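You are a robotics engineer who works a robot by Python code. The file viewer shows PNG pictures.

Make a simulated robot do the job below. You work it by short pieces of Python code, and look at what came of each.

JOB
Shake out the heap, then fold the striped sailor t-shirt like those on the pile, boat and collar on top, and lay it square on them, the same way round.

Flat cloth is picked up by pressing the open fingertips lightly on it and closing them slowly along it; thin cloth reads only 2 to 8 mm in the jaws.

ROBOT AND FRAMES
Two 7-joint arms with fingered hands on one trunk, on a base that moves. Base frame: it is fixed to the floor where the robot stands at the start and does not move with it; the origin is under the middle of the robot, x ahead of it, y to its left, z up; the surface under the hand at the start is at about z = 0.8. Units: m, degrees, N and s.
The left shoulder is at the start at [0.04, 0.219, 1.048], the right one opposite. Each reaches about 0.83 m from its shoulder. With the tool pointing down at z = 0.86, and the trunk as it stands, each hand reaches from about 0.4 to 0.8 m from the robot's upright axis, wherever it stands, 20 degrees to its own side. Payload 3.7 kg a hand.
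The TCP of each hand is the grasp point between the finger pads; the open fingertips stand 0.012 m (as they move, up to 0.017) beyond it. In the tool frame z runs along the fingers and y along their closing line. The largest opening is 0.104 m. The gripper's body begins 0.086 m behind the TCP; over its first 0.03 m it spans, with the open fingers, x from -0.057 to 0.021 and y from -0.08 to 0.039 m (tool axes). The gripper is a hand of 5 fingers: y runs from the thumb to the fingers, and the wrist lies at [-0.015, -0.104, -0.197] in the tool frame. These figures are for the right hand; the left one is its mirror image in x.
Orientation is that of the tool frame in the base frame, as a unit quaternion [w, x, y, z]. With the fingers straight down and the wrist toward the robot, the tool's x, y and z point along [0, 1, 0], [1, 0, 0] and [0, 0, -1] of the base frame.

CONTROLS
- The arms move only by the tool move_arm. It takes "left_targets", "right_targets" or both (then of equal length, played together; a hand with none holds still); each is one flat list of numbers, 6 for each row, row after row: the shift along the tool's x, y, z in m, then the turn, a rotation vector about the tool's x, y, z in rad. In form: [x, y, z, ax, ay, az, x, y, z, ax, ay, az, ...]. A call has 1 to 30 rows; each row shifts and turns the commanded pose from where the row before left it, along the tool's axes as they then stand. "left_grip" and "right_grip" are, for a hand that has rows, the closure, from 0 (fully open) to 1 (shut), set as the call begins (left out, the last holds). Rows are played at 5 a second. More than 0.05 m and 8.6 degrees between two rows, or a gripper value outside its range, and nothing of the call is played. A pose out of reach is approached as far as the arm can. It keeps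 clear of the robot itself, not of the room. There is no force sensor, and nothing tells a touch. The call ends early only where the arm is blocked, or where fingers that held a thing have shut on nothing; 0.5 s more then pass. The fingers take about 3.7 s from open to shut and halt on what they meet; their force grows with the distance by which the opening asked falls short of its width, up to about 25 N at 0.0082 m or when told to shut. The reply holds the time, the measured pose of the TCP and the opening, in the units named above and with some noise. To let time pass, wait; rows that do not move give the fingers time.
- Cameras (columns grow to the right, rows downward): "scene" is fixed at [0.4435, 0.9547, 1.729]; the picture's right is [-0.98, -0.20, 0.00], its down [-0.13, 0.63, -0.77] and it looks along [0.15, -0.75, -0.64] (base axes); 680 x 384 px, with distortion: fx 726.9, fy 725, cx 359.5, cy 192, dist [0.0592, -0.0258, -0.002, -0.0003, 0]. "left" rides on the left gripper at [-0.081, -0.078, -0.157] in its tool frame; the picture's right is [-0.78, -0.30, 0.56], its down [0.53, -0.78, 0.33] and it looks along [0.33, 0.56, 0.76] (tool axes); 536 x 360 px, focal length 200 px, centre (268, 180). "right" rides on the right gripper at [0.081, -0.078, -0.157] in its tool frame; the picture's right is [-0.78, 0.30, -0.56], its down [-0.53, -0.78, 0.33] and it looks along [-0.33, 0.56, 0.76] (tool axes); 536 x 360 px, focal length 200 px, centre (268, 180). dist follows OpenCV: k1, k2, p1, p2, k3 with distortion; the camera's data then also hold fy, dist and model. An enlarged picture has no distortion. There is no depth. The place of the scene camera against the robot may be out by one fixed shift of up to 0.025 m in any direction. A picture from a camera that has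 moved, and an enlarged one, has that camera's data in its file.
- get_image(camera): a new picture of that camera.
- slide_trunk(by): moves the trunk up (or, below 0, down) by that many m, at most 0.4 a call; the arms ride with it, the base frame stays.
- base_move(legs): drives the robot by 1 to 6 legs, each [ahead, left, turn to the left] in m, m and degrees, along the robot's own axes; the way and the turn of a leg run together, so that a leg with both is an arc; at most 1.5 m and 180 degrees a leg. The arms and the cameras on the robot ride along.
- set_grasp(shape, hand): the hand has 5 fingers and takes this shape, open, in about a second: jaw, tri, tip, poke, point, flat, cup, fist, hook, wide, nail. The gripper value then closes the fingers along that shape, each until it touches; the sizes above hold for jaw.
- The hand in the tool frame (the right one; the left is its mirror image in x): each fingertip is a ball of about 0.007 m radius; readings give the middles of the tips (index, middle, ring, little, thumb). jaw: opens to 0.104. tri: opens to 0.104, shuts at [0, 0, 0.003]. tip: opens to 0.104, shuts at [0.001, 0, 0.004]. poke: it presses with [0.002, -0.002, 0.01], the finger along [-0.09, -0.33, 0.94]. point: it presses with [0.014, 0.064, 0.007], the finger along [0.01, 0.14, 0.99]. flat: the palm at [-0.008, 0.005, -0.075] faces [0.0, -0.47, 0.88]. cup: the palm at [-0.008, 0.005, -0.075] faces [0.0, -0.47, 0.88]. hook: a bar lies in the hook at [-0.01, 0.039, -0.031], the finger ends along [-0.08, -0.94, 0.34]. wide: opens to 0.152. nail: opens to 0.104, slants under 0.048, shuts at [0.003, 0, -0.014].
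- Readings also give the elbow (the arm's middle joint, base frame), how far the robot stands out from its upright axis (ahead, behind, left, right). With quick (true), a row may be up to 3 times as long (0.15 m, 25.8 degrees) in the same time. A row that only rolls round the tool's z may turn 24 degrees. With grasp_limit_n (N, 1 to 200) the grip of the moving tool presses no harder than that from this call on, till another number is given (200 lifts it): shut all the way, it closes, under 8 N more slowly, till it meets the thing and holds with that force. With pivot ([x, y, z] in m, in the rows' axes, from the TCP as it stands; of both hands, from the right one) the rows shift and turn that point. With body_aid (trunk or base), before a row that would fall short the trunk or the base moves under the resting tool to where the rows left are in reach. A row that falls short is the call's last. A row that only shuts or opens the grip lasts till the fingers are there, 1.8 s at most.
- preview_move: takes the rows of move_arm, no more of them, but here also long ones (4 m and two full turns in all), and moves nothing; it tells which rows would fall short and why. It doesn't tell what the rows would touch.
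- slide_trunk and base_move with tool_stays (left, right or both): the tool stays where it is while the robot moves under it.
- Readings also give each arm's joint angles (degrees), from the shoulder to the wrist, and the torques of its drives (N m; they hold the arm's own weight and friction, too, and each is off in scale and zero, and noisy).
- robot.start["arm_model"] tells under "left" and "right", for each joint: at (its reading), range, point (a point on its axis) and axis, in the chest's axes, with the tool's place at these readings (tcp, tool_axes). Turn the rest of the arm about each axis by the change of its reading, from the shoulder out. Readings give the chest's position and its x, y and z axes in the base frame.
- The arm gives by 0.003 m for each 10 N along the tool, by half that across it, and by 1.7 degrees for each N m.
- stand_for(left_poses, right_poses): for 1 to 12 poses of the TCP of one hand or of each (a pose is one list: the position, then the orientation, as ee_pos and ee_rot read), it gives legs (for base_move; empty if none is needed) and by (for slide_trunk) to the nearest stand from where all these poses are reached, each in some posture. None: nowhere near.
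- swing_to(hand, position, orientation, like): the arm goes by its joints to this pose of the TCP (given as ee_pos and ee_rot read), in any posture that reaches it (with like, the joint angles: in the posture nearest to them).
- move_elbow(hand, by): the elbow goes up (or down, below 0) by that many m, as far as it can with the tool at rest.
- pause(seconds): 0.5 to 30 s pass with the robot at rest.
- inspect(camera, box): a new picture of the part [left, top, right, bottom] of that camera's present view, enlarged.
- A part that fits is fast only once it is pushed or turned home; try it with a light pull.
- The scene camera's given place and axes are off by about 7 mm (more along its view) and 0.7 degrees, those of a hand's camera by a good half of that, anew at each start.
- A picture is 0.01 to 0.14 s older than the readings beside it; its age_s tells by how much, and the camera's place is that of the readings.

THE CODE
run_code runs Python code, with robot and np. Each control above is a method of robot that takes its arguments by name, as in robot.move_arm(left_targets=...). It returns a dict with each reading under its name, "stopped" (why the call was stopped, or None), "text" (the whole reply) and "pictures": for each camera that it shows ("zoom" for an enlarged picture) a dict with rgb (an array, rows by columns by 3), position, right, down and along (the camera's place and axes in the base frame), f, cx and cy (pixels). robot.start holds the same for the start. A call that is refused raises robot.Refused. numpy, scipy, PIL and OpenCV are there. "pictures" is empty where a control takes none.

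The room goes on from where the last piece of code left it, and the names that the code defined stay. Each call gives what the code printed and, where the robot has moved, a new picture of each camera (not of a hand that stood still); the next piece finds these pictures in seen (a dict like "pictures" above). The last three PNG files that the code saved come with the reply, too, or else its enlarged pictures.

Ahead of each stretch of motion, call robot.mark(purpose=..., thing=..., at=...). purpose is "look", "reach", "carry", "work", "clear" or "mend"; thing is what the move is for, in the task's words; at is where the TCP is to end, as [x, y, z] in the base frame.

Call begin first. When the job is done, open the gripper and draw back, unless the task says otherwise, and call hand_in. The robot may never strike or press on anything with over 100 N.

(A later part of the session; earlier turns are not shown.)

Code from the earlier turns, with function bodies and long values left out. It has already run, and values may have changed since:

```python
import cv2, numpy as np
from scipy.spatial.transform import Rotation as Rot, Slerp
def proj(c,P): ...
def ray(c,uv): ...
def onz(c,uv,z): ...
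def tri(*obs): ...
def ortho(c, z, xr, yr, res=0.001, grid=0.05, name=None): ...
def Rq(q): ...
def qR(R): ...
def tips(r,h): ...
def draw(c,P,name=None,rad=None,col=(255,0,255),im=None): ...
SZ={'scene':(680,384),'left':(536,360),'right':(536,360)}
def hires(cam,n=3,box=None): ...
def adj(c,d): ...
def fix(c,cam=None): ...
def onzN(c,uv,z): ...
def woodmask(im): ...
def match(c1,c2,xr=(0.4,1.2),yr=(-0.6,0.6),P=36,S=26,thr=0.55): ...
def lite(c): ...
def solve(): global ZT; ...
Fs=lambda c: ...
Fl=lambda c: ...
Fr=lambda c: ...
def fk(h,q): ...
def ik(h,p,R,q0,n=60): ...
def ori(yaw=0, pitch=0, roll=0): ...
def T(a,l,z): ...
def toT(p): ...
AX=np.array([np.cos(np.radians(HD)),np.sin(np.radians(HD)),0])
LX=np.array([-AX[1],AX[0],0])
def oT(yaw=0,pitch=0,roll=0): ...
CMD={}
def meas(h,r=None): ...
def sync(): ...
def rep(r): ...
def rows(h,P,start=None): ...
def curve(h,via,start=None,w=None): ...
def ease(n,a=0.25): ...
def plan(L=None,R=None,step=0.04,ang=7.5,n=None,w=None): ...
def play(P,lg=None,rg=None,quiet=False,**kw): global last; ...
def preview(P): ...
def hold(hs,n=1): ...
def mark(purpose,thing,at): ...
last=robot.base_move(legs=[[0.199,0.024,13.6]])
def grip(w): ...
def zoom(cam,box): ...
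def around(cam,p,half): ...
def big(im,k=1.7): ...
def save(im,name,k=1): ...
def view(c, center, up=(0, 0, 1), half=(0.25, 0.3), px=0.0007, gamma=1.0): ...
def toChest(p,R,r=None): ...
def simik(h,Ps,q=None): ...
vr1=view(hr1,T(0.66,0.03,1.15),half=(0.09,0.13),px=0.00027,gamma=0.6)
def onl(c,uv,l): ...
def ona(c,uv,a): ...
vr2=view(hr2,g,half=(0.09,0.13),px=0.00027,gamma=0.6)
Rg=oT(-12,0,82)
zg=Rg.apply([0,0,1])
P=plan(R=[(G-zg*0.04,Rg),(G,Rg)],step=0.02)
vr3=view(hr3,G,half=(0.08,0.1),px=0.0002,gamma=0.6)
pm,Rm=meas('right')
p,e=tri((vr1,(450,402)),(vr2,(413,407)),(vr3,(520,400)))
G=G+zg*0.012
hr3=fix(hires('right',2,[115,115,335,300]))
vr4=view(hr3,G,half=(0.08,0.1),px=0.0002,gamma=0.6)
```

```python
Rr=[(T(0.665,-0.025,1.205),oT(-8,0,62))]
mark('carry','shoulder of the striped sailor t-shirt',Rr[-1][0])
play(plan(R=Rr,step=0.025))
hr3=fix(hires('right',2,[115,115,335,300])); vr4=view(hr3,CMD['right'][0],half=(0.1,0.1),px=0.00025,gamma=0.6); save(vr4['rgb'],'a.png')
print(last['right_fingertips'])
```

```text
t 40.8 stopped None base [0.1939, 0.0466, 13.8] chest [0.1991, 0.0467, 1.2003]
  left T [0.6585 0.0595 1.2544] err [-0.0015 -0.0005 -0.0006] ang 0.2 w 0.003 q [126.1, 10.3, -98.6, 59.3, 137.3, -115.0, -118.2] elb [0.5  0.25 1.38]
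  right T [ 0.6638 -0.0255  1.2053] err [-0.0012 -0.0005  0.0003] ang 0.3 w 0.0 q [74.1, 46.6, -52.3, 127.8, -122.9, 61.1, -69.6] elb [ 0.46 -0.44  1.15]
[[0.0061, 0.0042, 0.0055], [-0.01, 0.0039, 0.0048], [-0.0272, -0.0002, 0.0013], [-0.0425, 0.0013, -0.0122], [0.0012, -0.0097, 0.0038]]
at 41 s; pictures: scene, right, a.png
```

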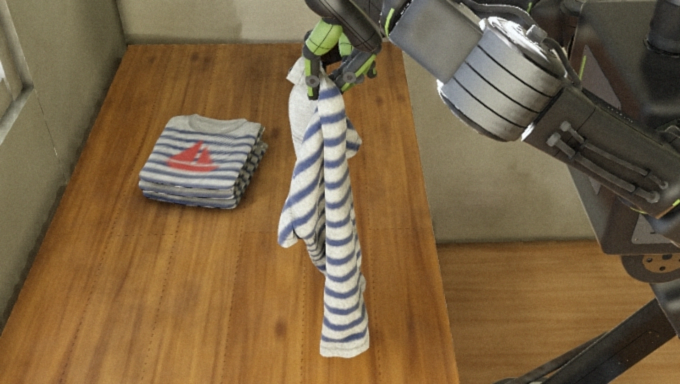

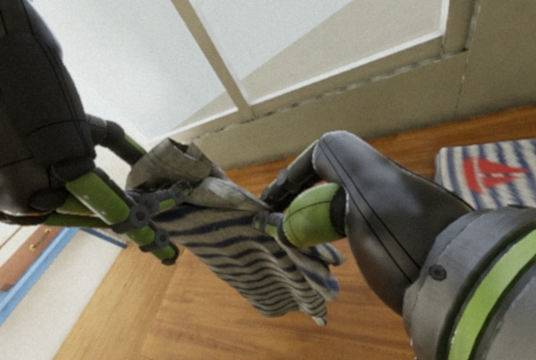

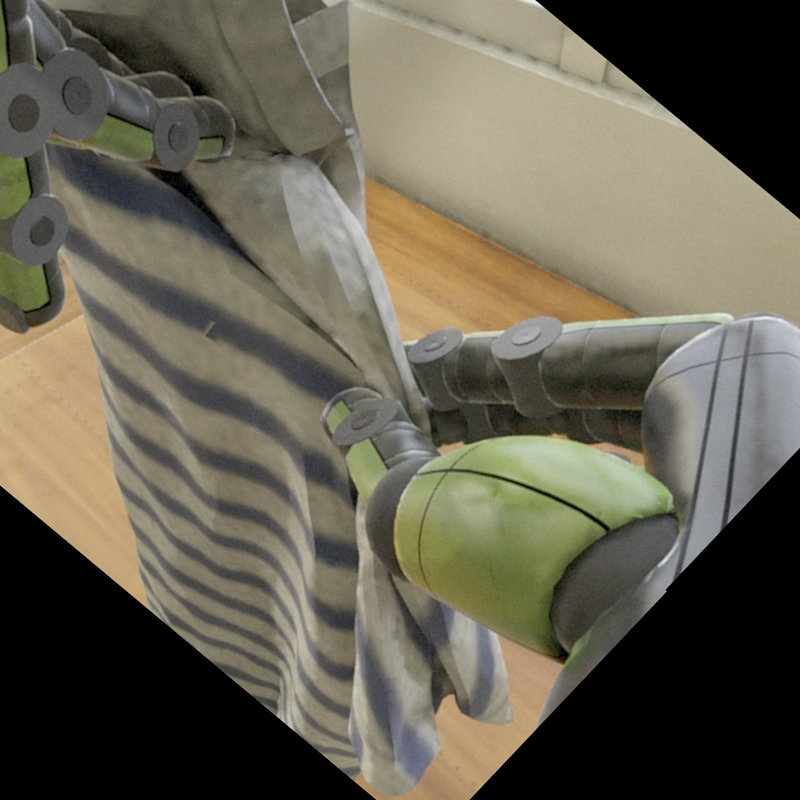

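```python
L=[(T(0.66,0.15,1.29),oT(-135,-15,0)),(T(0.66,0.23,1.26),oT(-70,0,-20)),(T(0.66,0.24,1.17),oT(0,0,-70))]
Rr=[(T(0.668,-0.04,1.235),oT(-6,3,52)),(T(0.675,-0.04,1.30),oT(-3,10,36)),(T(0.68,-0.02,1.36),oT(0,15,20))]
P=plan(L=L,R=Rr,w=[1,1,1]); preview(P)
```

```text
42 rows; every row is in reach
left fingertips at the last pose, as now bent (base frame): [[0.584, 0.383, 1.174], [0.581, 0.388, 1.161], [0.581, 0.396, 1.145], [0.631, 0.431, 1.136], [0.567, 0.38, 1.174]]
right fingertips at the last pose, as now bent (base frame): [[0.668, 0.148, 1.359], [0.672, 0.132, 1.353], [0.671, 0.115, 1.35], [0.673, 0.096, 1.357], [0.655, 0.14, 1.354]]
at 42 s; pictures: scene
```

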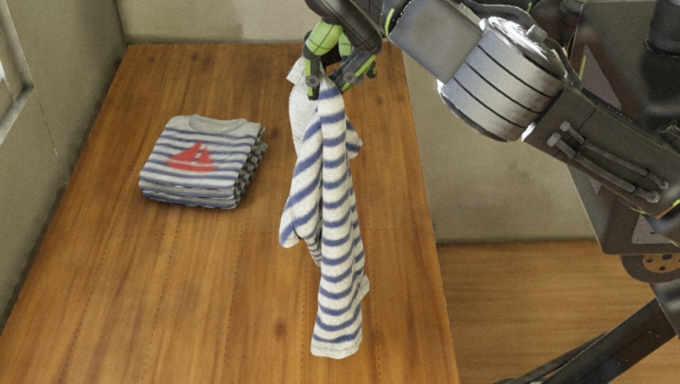

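```python
EA=0.25
def ease(n):
    t=(np.arange(n)+0.5)/n; v=np.minimum(1,np.minimum(t,1-t)/EA+0.15); return np.cumsum(v)/v.sum()
EA=0.12
P=plan(L=L,R=Rr,w=[45,70,82],ang=8.5); print(len(P['left'])); EA=0.25
mark('clear','neck of the striped sailor t-shirt',CMD['left'][0])
play(hold(['left'],1),lg=grip(0.045),quiet=True); print(last['left_width'])
mark('reach','other shoulder of the striped sailor t-shirt',L[-1][0])
play(P)
hl=fix(hires('left',2,[180,0,536,330])); vl1=view(hl,T(0.68,0.0,1.15),half=(0.2,0.25),px=0.0005,gamma=0.8); save(vl1['rgb'],'a.png')
```

```text
26
0.0459
t 50.4 stopped None base [0.1939, 0.0466, 13.8] chest [0.1984, 0.0478, 1.2004]
  left T [0.6584 0.2389 1.1701] err [-0.0016 -0.0011  0.0001] ang 0.3 w 0.0459 q [107.7, 87.1, -103.6, 111.9, 144.9, -32.6, 21.9] elb [0.28 0.53 1.21]
  right T [ 0.6783 -0.0208  1.3595] err [-0.0017 -0.0008 -0.0005] ang 0.3 w 0.0 q [116.2, 23.6, -61.1, 96.5, -108.7, 97.0, -100.4] elb [ 0.5  -0.33  1.34]
at 50 s; pictures: scene, right, left, a.png
```

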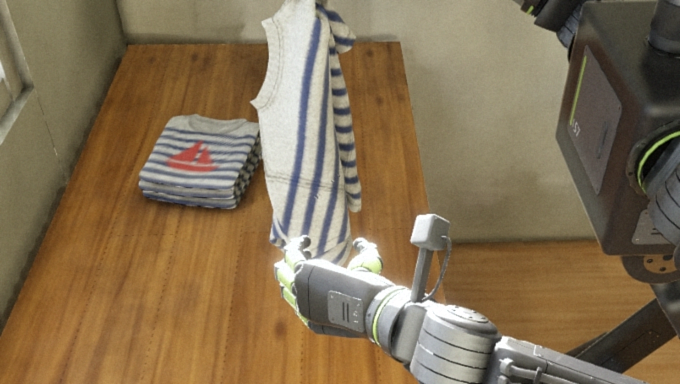

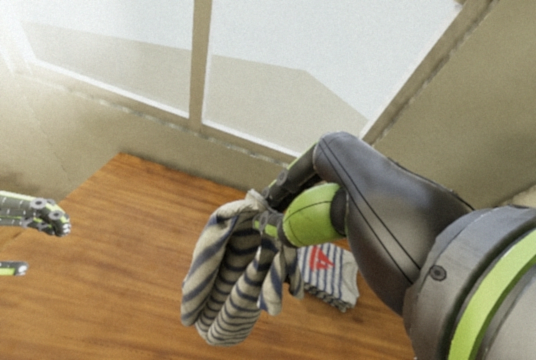

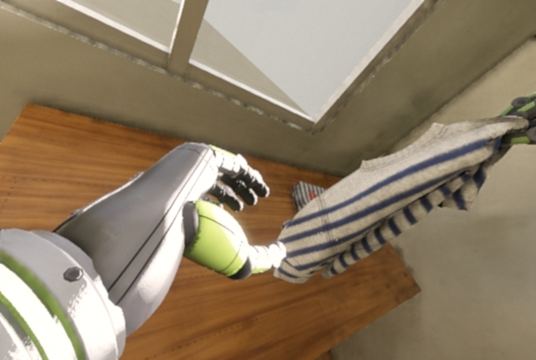

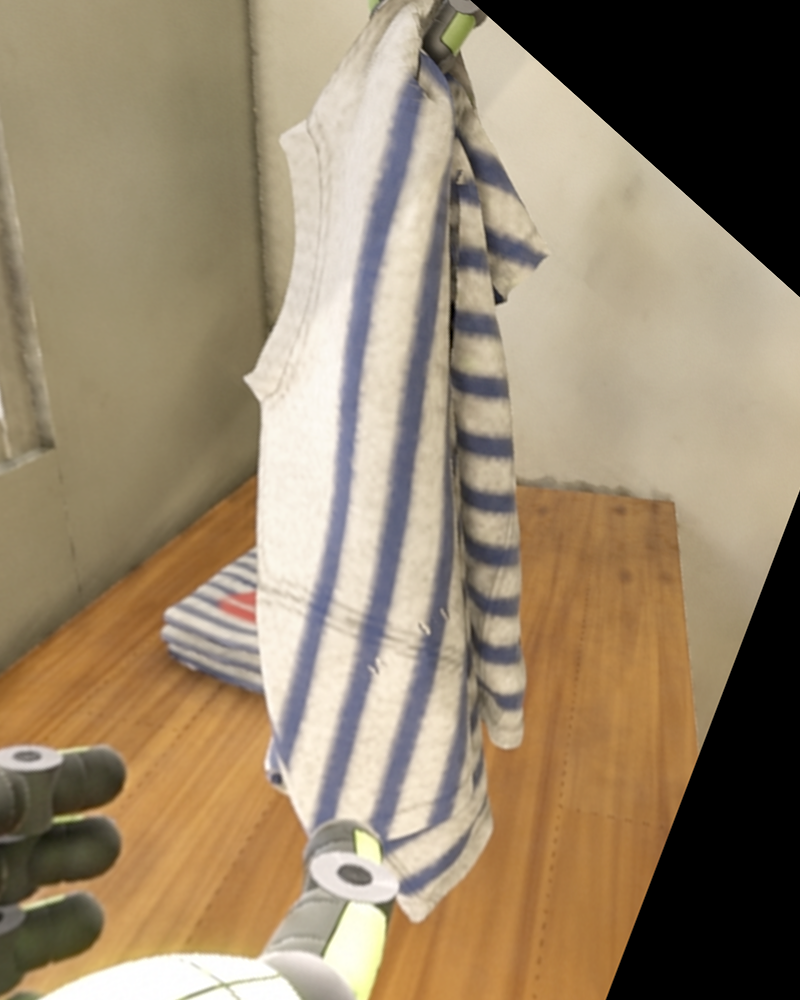

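```python
hs2=fix(hires('scene',2,[230,0,390,270])); vs2=view(hs2,T(0.69,0.02,1.17),half=(0.13,0.16),px=0.00035); save(vs2['rgb'],'a.png')
r2=zoom('right',[160,170,330,355]); save(r2['rgb'],'b.png',2)
hl=fix(hires('left',2,[255,90,536,300])); vl1=view(hl,T(0.69,0.02,1.17),half=(0.13,0.17),px=0.00035,gamma=1); save(vl1['rgb'],'c.png')
```

```text
at 51 s; pictures: a.png, b.png, c.png
```

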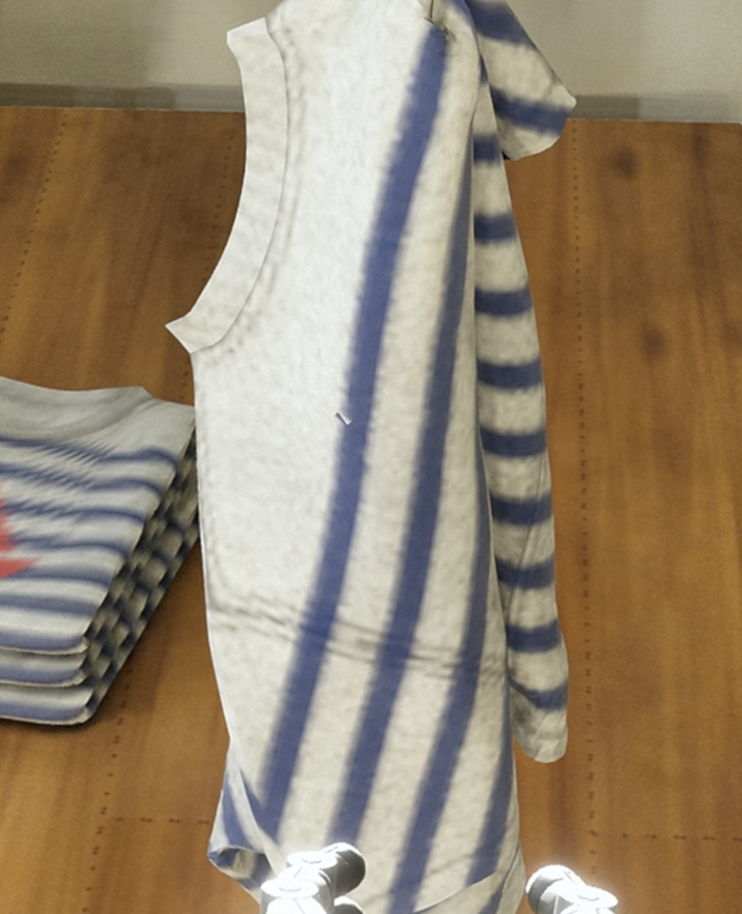

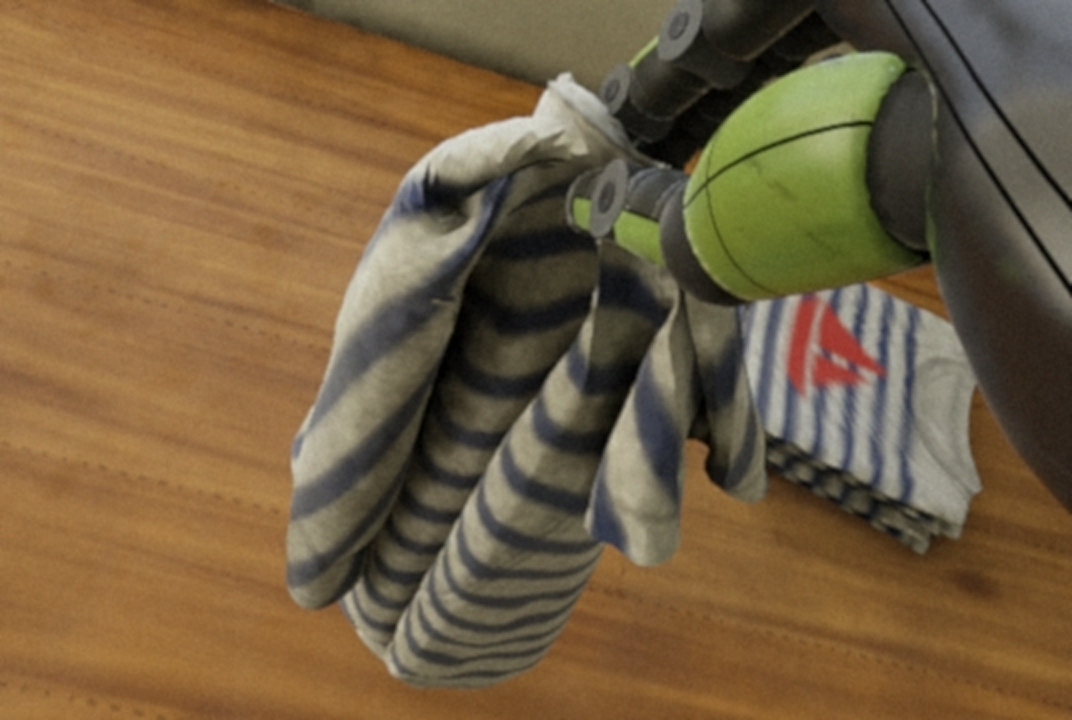

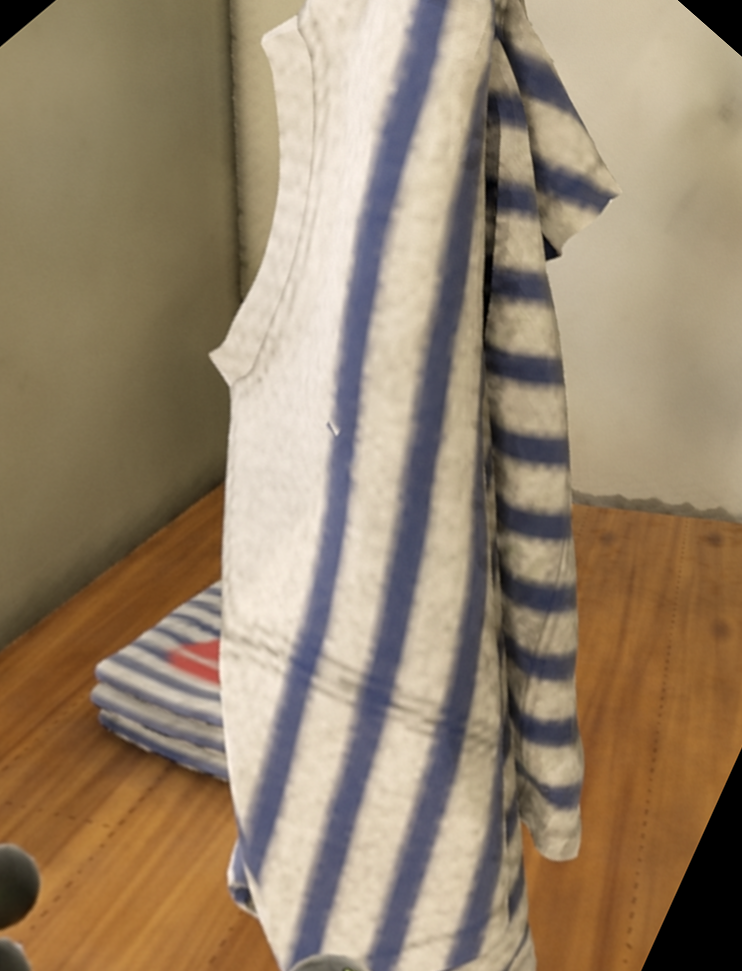

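```python
for nm,a,b in [('collar up',(227,33),(262,41)),('collar lo',(166,325),(209,354)),('neck pt',(190,352),(230,386)),('shoulder',(209,603),(222,631)),('seam s1',(316,629),(305,665)),('seam s2',(397,652),(375,698)),('seam s3',(467,668),(453,731)),('hem',(545,761),(565,860)),('slv',(575,101),(619,193))]:
    p,e=tri((vs2,a),(vl1,b)); print(nm,toT(p),e)
```

```text
collar up [ 0.7396 -0.0135  1.3155] [0.0004, 0.0004]
collar lo [ 0.7635 -0.0073  1.2052] [0.0, 0.0]
neck pt [ 0.7558 -0.0086  1.1931] [0.0003, 0.0003]
shoulder [0.749  0.0228 1.1049] [0.0006, 0.0006]
seam s1 [0.7093 0.0368 1.105 ] [0.0008, 0.0008]
seam s2 [0.68   0.0448 1.1017] [0.0011, 0.0011]
seam s3 [0.6549 0.0311 1.0845] [0.0009, 0.0009]
hem [ 0.6213 -0.0676  0.9567] [0.0003, 0.0003]
slv [ 0.6214 -0.0731  1.2627] [0.0, 0.0]
at 51 s; pictures: none, as the robot has not moved
```

```python
pin=meas('right')[0]; newp=T(0.635,-0.04,1.365); dy=78
Rz=Rot.from_euler('z',dy,degrees=True)
sh=newp+Rz.apply(T(0.749,0.02,1.105)-pin); print(toT(sh))
Rl=oT(-35,0,-80); zl_=Rl.apply([0,0,1])
P=plan(R=[(newp,oT(dy,15,20))],L=[(sh-zl_*0.10+[0,0,0.005],Rl)]); preview(P)
mark('reach','other shoulder of the striped sailor t-shirt',sh)
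play(P,lg=grip(0.05))
def two(center,hand='left',half=(0.1,0.12),px=0.0003,gamma=0.9):
    out=[]
    for cam in('scene',hand):
        c=fix(robot.get_image(camera=cam)['pictures'][cam],cam); W,H=SZ[cam]
        u,v=proj(c,center)[0]; k=1.35*max(half)*c['f']/((center-c['position'])@c['along'])
        h=fix(hires(cam,2,[max(0,u-k),max(0,v-k),min(W,u+k),min(H,v+k)]))
        out.append(view(h,center,half=half,px=px,gamma=gamma if cam!='scene' else 1))
    return out
vs3,vl3=two(sh+[0,0,0.03]); save(vs3['rgb'],'a.png'); save(vl3['rgb'],'b.png')
```

```text
[0.6098 0.0376 1.1105]
13 rows; every row is in reach
left fingertips at the last pose, as now bent (base frame): [[0.644, 0.255, 1.138], [0.645, 0.258, 1.122], [0.648, 0.264, 1.107], [0.655, 0.277, 1.093], [0.588, 0.279, 1.133]]
right fingertips at the last pose, as now bent (base frame): [[0.617, 0.114, 1.363], [0.633, 0.115, 1.358], [0.65, 0.11, 1.355], [0.669, 0.108, 1.362], [0.622, 0.1, 1.359]]
t 54.0 stopped None base [0.1939, 0.0466, 13.8] chest [0.1989, 0.048, 1.1996]
  left T [0.6644 0.1176 1.133 ] err [-0.0019 -0.0007  0.0001] ang 0.2 w 0.0488 q [74.6, 57.0, -76.2, 88.9, 161.6, -56.7, -0.2] elb [0.43 0.47 1.15]
  right T [ 0.6345 -0.0412  1.3631] err [-0.0005 -0.0012 -0.0019] ang 4.3 w 0.0 q [94.1, 7.4, -14.0, 70.8, -89.4, 112.8, -172.6] elb [ 0.55 -0.26  1.24]
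at 54 s; pictures: scene, right, left, a.png, b.png
```

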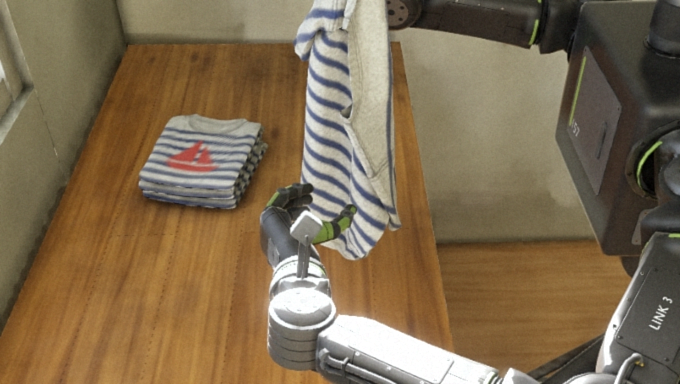

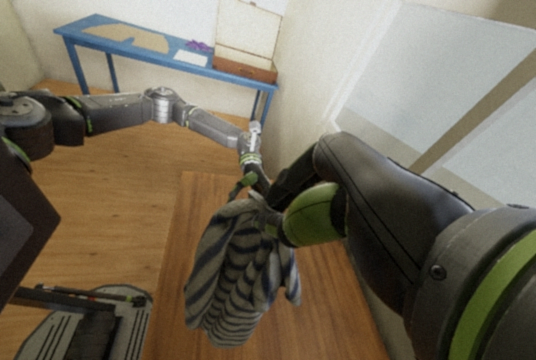

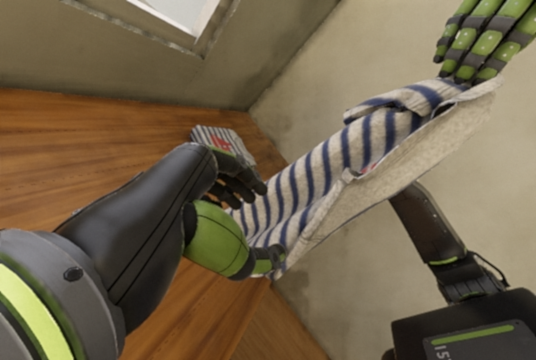

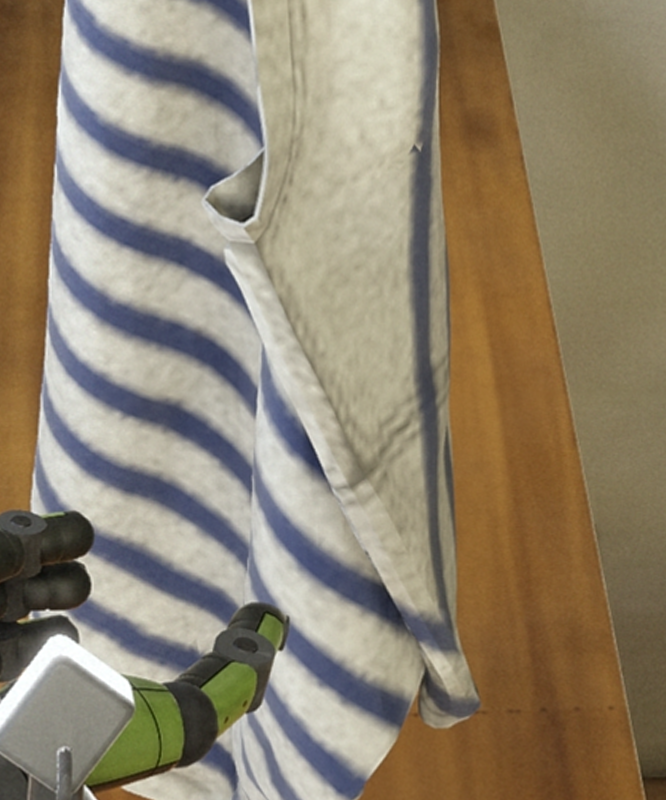

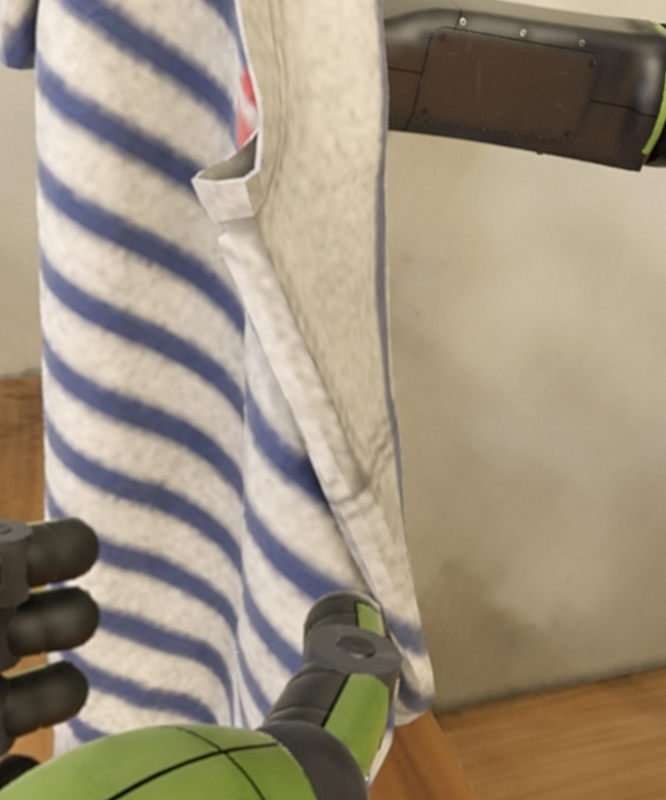

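```python
Q={}
for nm,a,b in [('neck pt',(228,252),(222,238)),('shoulder',(349,492),(346,499)),('sh back',(362,477),(366,488)),('seam s1',(424,408),(386,437)),('slv s1',(432,632),(405,635)),('slv end',(440,727),(402,724))]:
    p,e=tri((vs3,a),(vl3,b)); Q[nm]=p; print(nm,toT(p),e)
r3=zoom('right',[165,170,320,355]); save(draw(r3,list(Q.values())),'a.png',2)
```

```text
neck pt [0.6399 0.0299 1.1898] [0.0003, 0.0003]
shoulder [0.6051 0.0375 1.1055] [0.0005, 0.0005]
sh back [0.6005 0.0399 1.1114] [0.0011, 0.0011]
seam s1 [ 0.5787 -0.0006  1.1073] [0.0004, 0.0004]
slv s1 [0.577  0.0219 1.0349] [0.0008, 0.0008]
slv end [0.5722 0.01   0.9816] [0.0003, 0.0003]
at 56 s; pictures: a.png
```

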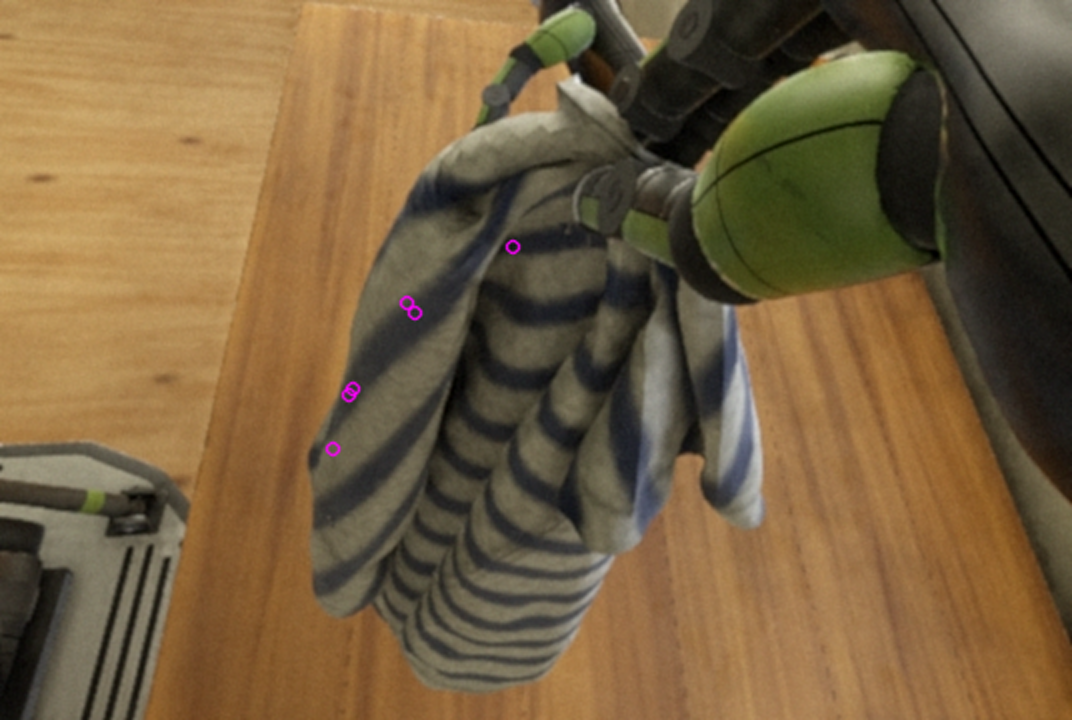

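```python
def unit(v): v=np.asarray(v,float); return v/np.linalg.norm(v)
def frame(x,z):
    z=unit(z); x=unit(x-(x@z)*z); return Rot.from_matrix(np.stack([x,np.cross(z,x),z],1))
e=unit(Q['neck pt']-Q['shoulder']); d=unit(T(-0.52,-0.85,0.03))
Rl=frame(-unit(e+[0,0,0.25]),d); zl_=Rl.apply([0,0,1]); yl_=Rl.apply([0,1,0])
crest=T(0.603,0.038,1.107)+e*0.008
G=crest+zl_*0.016+yl_*0.003
print(toT(G),toT(yl_))
P=plan(L=[(G-zl_*0.05,Rl),(G,Rl)],step=0.022); preview(P)
mark('reach','other shoulder of the striped sailor t-shirt',G)
play(P,lg=grip(0.036))
vs4,vl4=two(G,half=(0.07,0.08),px=0.0002); save(vs4['rgb'],'a.png'); save(vl4['rgb'],'b.png')
```

```text
[0.6001 0.0222 1.114 ] [ 0.8095 -0.5057 -0.2984]
9 rows; every row is in reach
left fingertips at the last pose, as now bent (base frame): [[0.606, 0.148, 1.111], [0.601, 0.149, 1.094], [0.597, 0.154, 1.079], [0.598, 0.166, 1.063], [0.546, 0.169, 1.124]]
t 58.1 stopped None base [0.1939, 0.0466, 13.8] chest [0.1988, 0.0476, 1.2006]
  left T [0.598  0.0208 1.1147] err [-0.0021 -0.0014  0.0007] ang 0.4 w 0.0344 q [59.0, 54.4, -65.3, 111.6, 140.6, -36.0, 36.3] elb [0.42 0.46 1.1 ]
  right T [ 0.6346 -0.0414  1.3629] err [-0.0004 -0.0014 -0.0021] ang 4.4 w 0.0 q [93.8, 7.4, -14.0, 71.0, -89.5, 112.7, -172.6] elb [ 0.55 -0.26  1.24]
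at 58 s; pictures: scene, left, a.png, b.png
```

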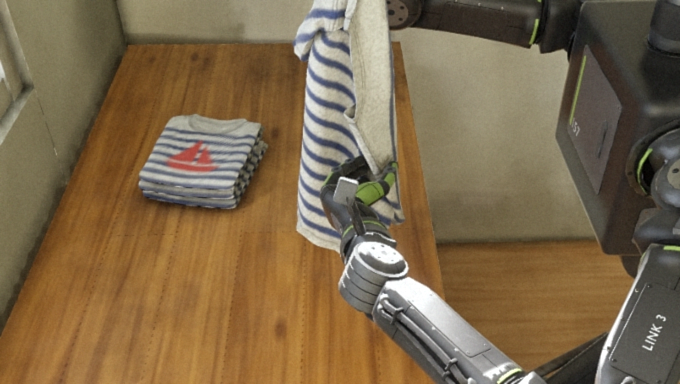

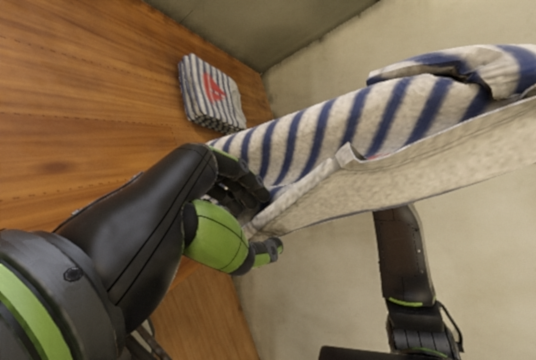

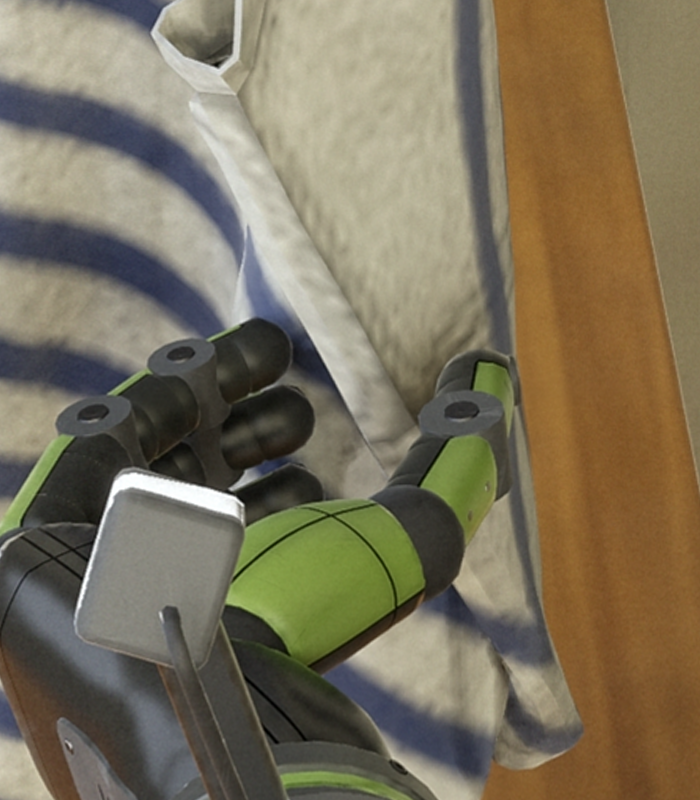

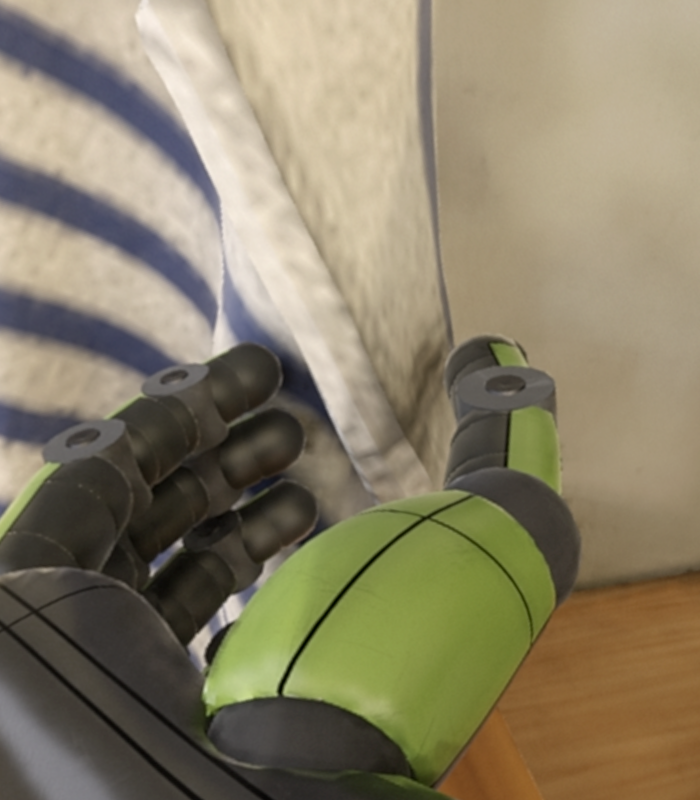

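```python
play(hold(['left'],1),lg=1.0); print(last['left_fingertips'])
pl,pr=meas('left')[0],meas('right')[0]; print(np.linalg.norm(pl-pr))
C_L=0.06
pl2,pr2=T(0.66,C_L+0.124,1.34),T(0.66,C_L-0.124,1.34)
Rl2,Rr2=oT(0,15,-25),oT(0,15,25)
def pairpath(pl2,Rl2,pr2,Rr2,n):
    (pl,Rl),(pr,Rr)=CMD['left'],CMD['right']
    m0,m1=(pl+pr)/2,(pl2+pr2)/2; d0,d1=pl-pr,pl2-pr2
    ax=np.cross(unit(d0),unit(d1)); an=np.arccos(np.clip(unit(d0)@unit(d1),-1,1)); ax=unit(ax) if an>1e-4 else ax
    sl,sr=Slerp([0,1],Rot.concatenate([Rl,Rl2])),Slerp([0,1],Rot.concatenate([Rr,Rr2]))
    P={'left':[],'right':[]}
    for u in np.clip(ease(n),0,1):
        d=Rot.from_rotvec(ax*an*u).apply(unit(d0))*((1-u)*np.linalg.norm(d0)+u*np.linalg.norm(d1)); m=m0+(m1-m0)*u
        P['left'].append((m+d/2,sl(u))); P['right'].append((m-d/2,sr(u)))
    return P
def lim(P):
    for h in P:
        x=np.array(rows(h,P[h])).reshape(-1,6); print(h,len(x),np.linalg.norm(x[:,:3],axis=1).max().round(3),np.degrees(np.linalg.norm(x[:,3:],axis=1).max()).round(1))
CMD['right']=(CMD['right'][0],CMD['right'][1])
P=pairpath(pl2,Rl2,pr2,Rr2,16); lim(P); preview(P)
vs4,vl4=two(G,half=(0.07,0.08),px=0.0002); save(vs4['rgb'],'a.png'); save(vl4['rgb'],'b.png')
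```

```text
t 62.9 stopped None base [0.1939, 0.0466, 13.8] chest [0.1988, 0.0476, 1.2006]
  left T [0.5984 0.0212 1.1148] err [-0.0018 -0.001   0.0008] ang 0.4 w 0.0 q [59.0, 54.4, -65.3, 111.6, 140.7, -36.0, 36.2] elb [0.42 0.47 1.1 ]
  right T [ 0.6346 -0.0414  1.3629] err [-0.0004 -0.0014 -0.0021] ang 4.4 w 0.0 q [93.8, 7.4, -14.0, 71.0, -89.5, 112.7, -172.6] elb [ 0.55 -0.26  1.24]
[[-0.0064, 0.0027, 0.0039], [0.0106, 0.0014, 0.0036], [0.0272, -0.0008, 0.0007], [0.0433, 0.0017, -0.0119], [0.0, -0.0078, 0.0041]]
0.25841615661564193
left 16 0.023 6.0
right 16 0.007 5.9
16 rows; every row is in reach
left fingertips at the last pose, as now bent (base frame): [[0.602, 0.328, 1.34], [0.597, 0.341, 1.333], [0.591, 0.357, 1.328], [0.585, 0.376, 1.333], [0.591, 0.329, 1.335]]
right fingertips at the last pose, as now bent (base frame): [[0.658, 0.098, 1.337], [0.66, 0.083, 1.331], [0.658, 0.066, 1.325], [0.659, 0.047, 1.33], [0.645, 0.092, 1.332]]
at 63 s; pictures: scene, left, a.png, b.png
```

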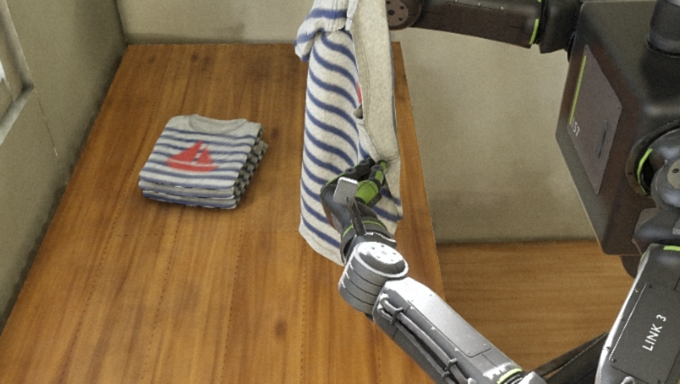

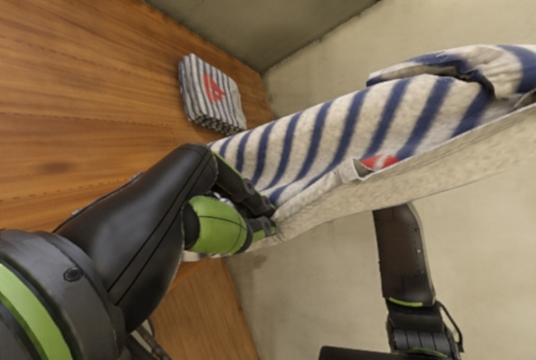

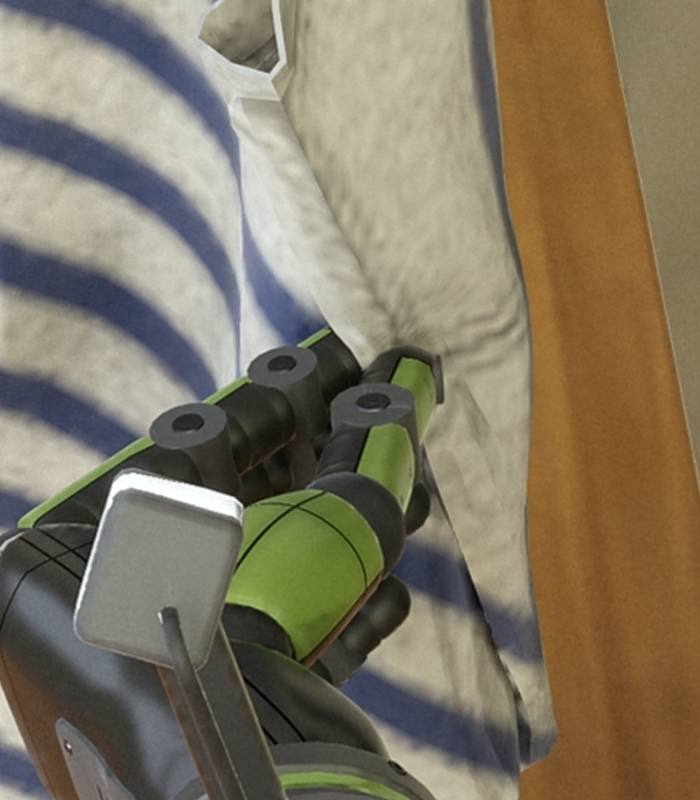

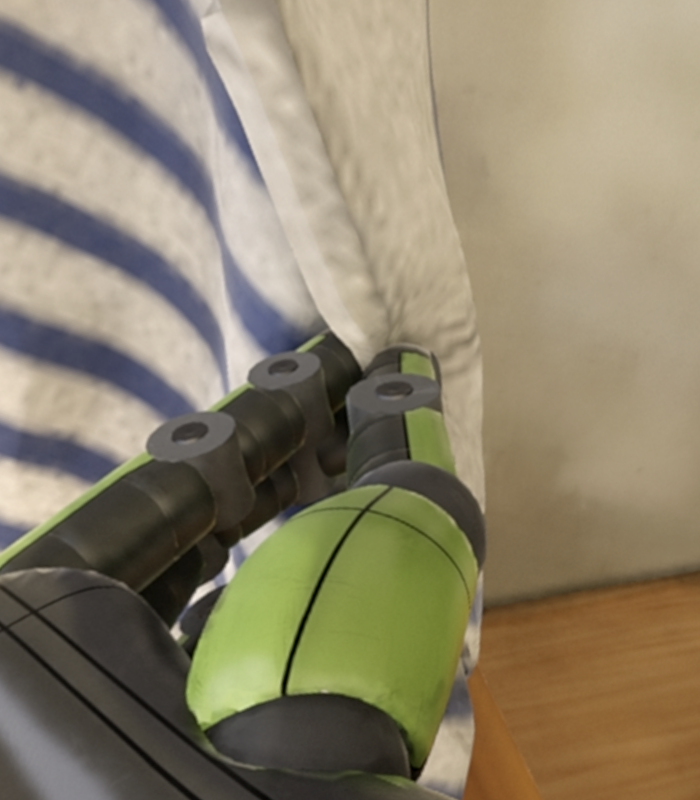

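```python
mark('work','spread the striped sailor t-shirt by its shoulders',pl2)
P=pairpath(pl2,Rl2,pr2,Rr2,13); lim(P)
play(P); print(last['left_fingertips'],last['right_fingertips'])
a=zoom('left',[200,150,420,330]); b=zoom('right',[116,150,336,330]); save(np.hstack([a['rgb'],b['rgb']]),'a.png',1.4)
```

```text
left 13 0.028 7.4
right 13 0.008 7.3
t 66.2 stopped None base [0.1939, 0.0466, 13.8] chest [0.1985, 0.0474, 1.2003]
  left T [0.6578 0.1831 1.3404] err [-0.0022 -0.0009  0.0004] ang 0.2 w 0.0 q [120.3, 56.9, -68.2, 109.0, 87.6, -84.0, 69.3] elb [0.4  0.47 1.3 ]
  right T [ 0.657  -0.0676  1.3372] err [-0.003  -0.0036 -0.0028] ang 4.5 w 0.0 q [110.6, 32.1, -55.4, 108.5, -108.7, 100.8, -92.8] elb [ 0.5  -0.38  1.31]
[[-0.0064, 0.0027, 0.0039], [0.0102, -0.0007, 0.0031], [0.0272, -0.0008, 0.0007], [0.0433, 0.0017, -0.0119], [-0.0004, -0.0075, 0.0043]] [[0.0061, 0.0042, 0.0055], [-0.0099, 0.0043, 0.0053], [-0.0272, -0.0002, 0.0013], [-0.0425, 0.0013, -0.0122], [0.0001, -0.0102, 0.004]]
at 66 s; pictures: scene, right, left, a.png
```

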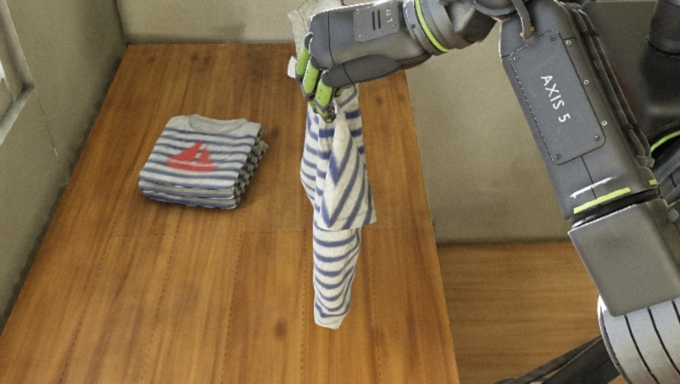

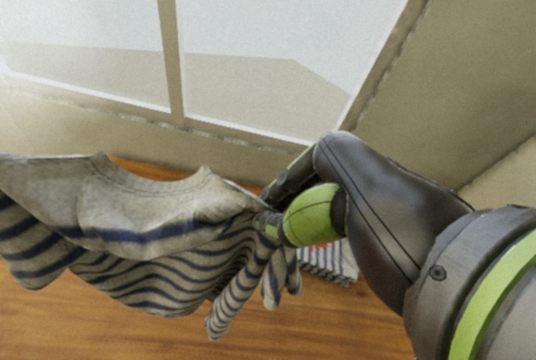

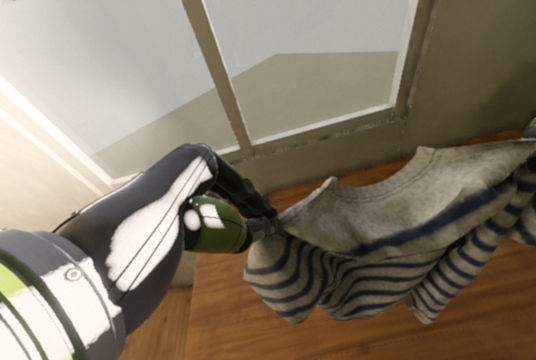

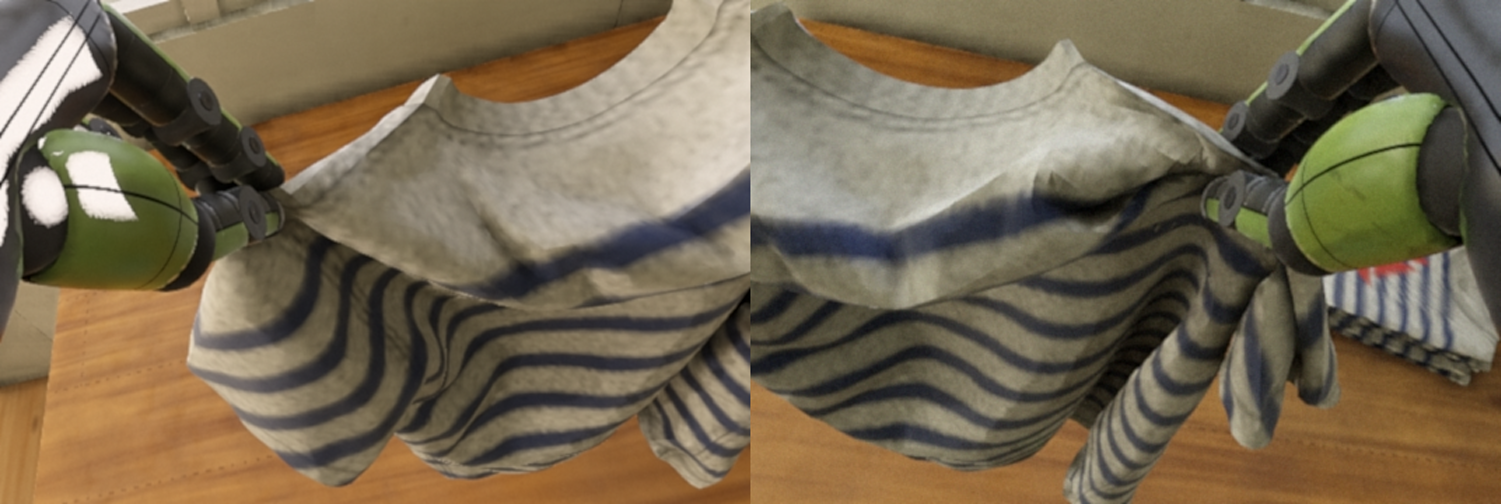

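```python
CMD['right']=(meas('right')[0]+AX*0.0015+LX*0.0008,meas('right')[1])
def both(a,z,half,pitch,roll,c=None,yaw=0):
    c=C_L if c is None else c
    return (T(a,c+half,z),oT(-yaw,pitch,-roll)),(T(a,c-half,z),oT(yaw,pitch,roll))
def seq(S):
    B=[both(*s) for s in S]; return {'left':[b[0] for b in B],'right':[b[1] for b in B]}
hw=0.131
S=[(0.67,1.36,0.128,18,25),(0.69,1.39,hw,22,25),(0.69,1.39,hw,22,25)]
for i in range(3): S+=[(0.65,1.29,hw,12,25),(0.65,1.29,hw,12,25),(0.69,1.39,hw,22,25),(0.69,1.39,hw,22,25)]
S=S[:-2]+[(0.66,1.31,hw,15,25)]*3
P=seq(S); lim(P); preview(P)
mark('work','shake out the striped sailor t-shirt',P['left'][-1][0])
play(P,quick=True)
a=zoom('left',[200,130,536,355]); b=zoom('right',[0,130,336,355]); save(np.hstack([a['rgb'],b['rgb']]),'a.png',1.4)
```

```text
left 16 0.108 10.0
right 16 0.108 10.0
16 rows; every row is in reach
left fingertips at the last pose, as now bent (base frame): [[0.6, 0.334, 1.31], [0.594, 0.348, 1.304], [0.59, 0.364, 1.298], [0.584, 0.383, 1.303], [0.59, 0.336, 1.305]]
right fingertips at the last pose, as now bent (base frame): [[0.66, 0.095, 1.31], [0.664, 0.08, 1.303], [0.663, 0.062, 1.298], [0.665, 0.043, 1.303], [0.648, 0.086, 1.305]]
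t 71.8 stopped None base [0.1939, 0.0466, 13.8] chest [0.1985, 0.0477, 1.2014]
  left T [0.6586 0.1905 1.3106] err [-0.0014 -0.0005  0.0006] ang 0.2 w 0.0 q [116.4, 60.8, -68.3, 113.7, 86.1, -81.0, 69.8] elb [0.39 0.48 1.28]
  right T [ 0.6583 -0.0712  1.3109] err [-0.0017 -0.0002  0.0009] ang 0.2 w 0.0 q [105.9, 36.1, -55.1, 113.2, -108.8, 95.6, -95.2] elb [ 0.49 -0.4   1.28]
at 72 s; pictures: scene, right, left, a.png
```

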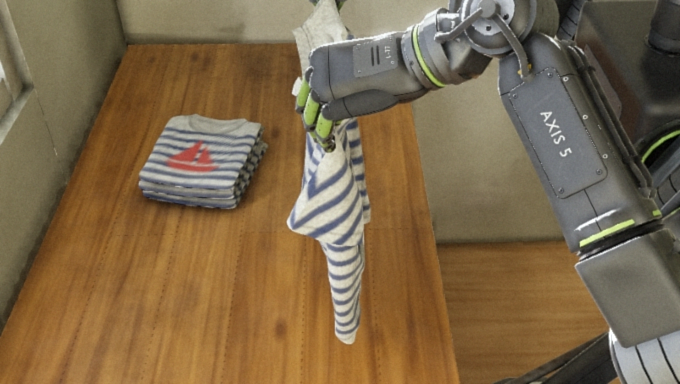

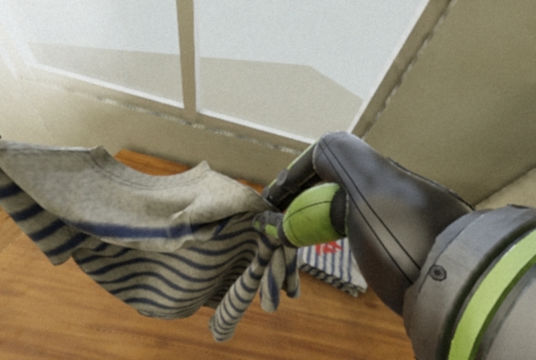

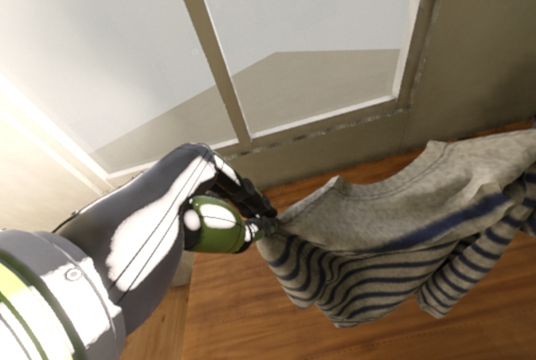

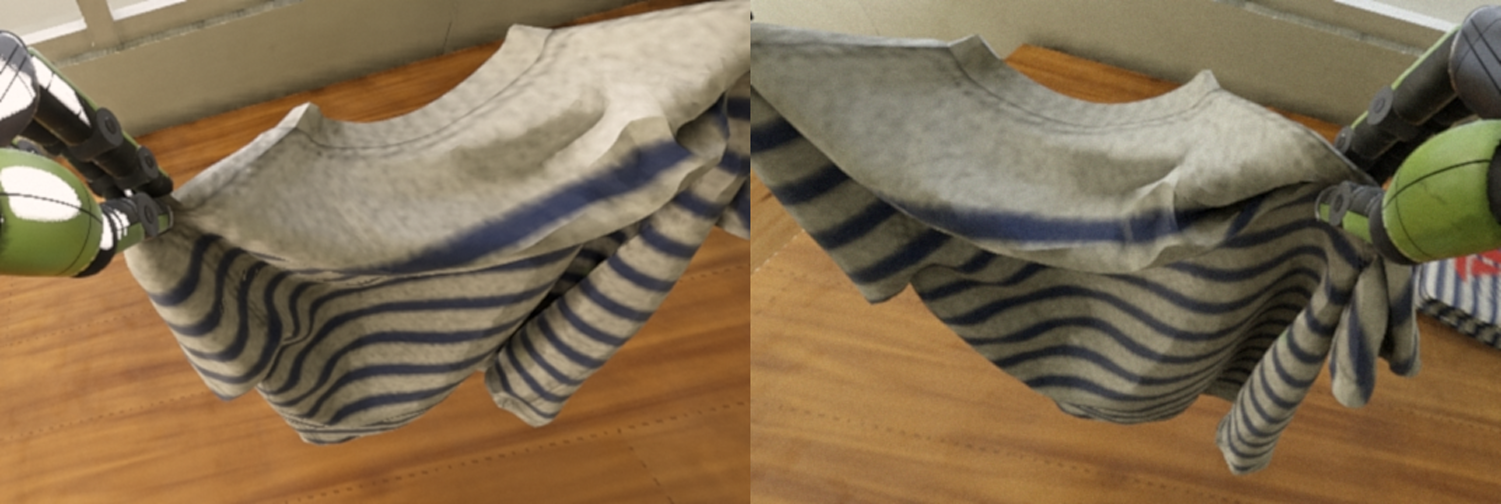

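```python
a=zoom('right',[180,170,330,345]); save((255*(a['rgb']/255.)**0.7).astype(np.uint8),'a.png',2.2)
b=zoom('left',[380,110,536,330]); save((255*(b['rgb']/255.)**0.7).astype(np.uint8),'b.png',2.2)
c=zoom('scene',[260,0,400,355]); save(c['rgb'],'c.png',2)
```

```text
at 75 s; pictures: a.png, b.png, c.png
```

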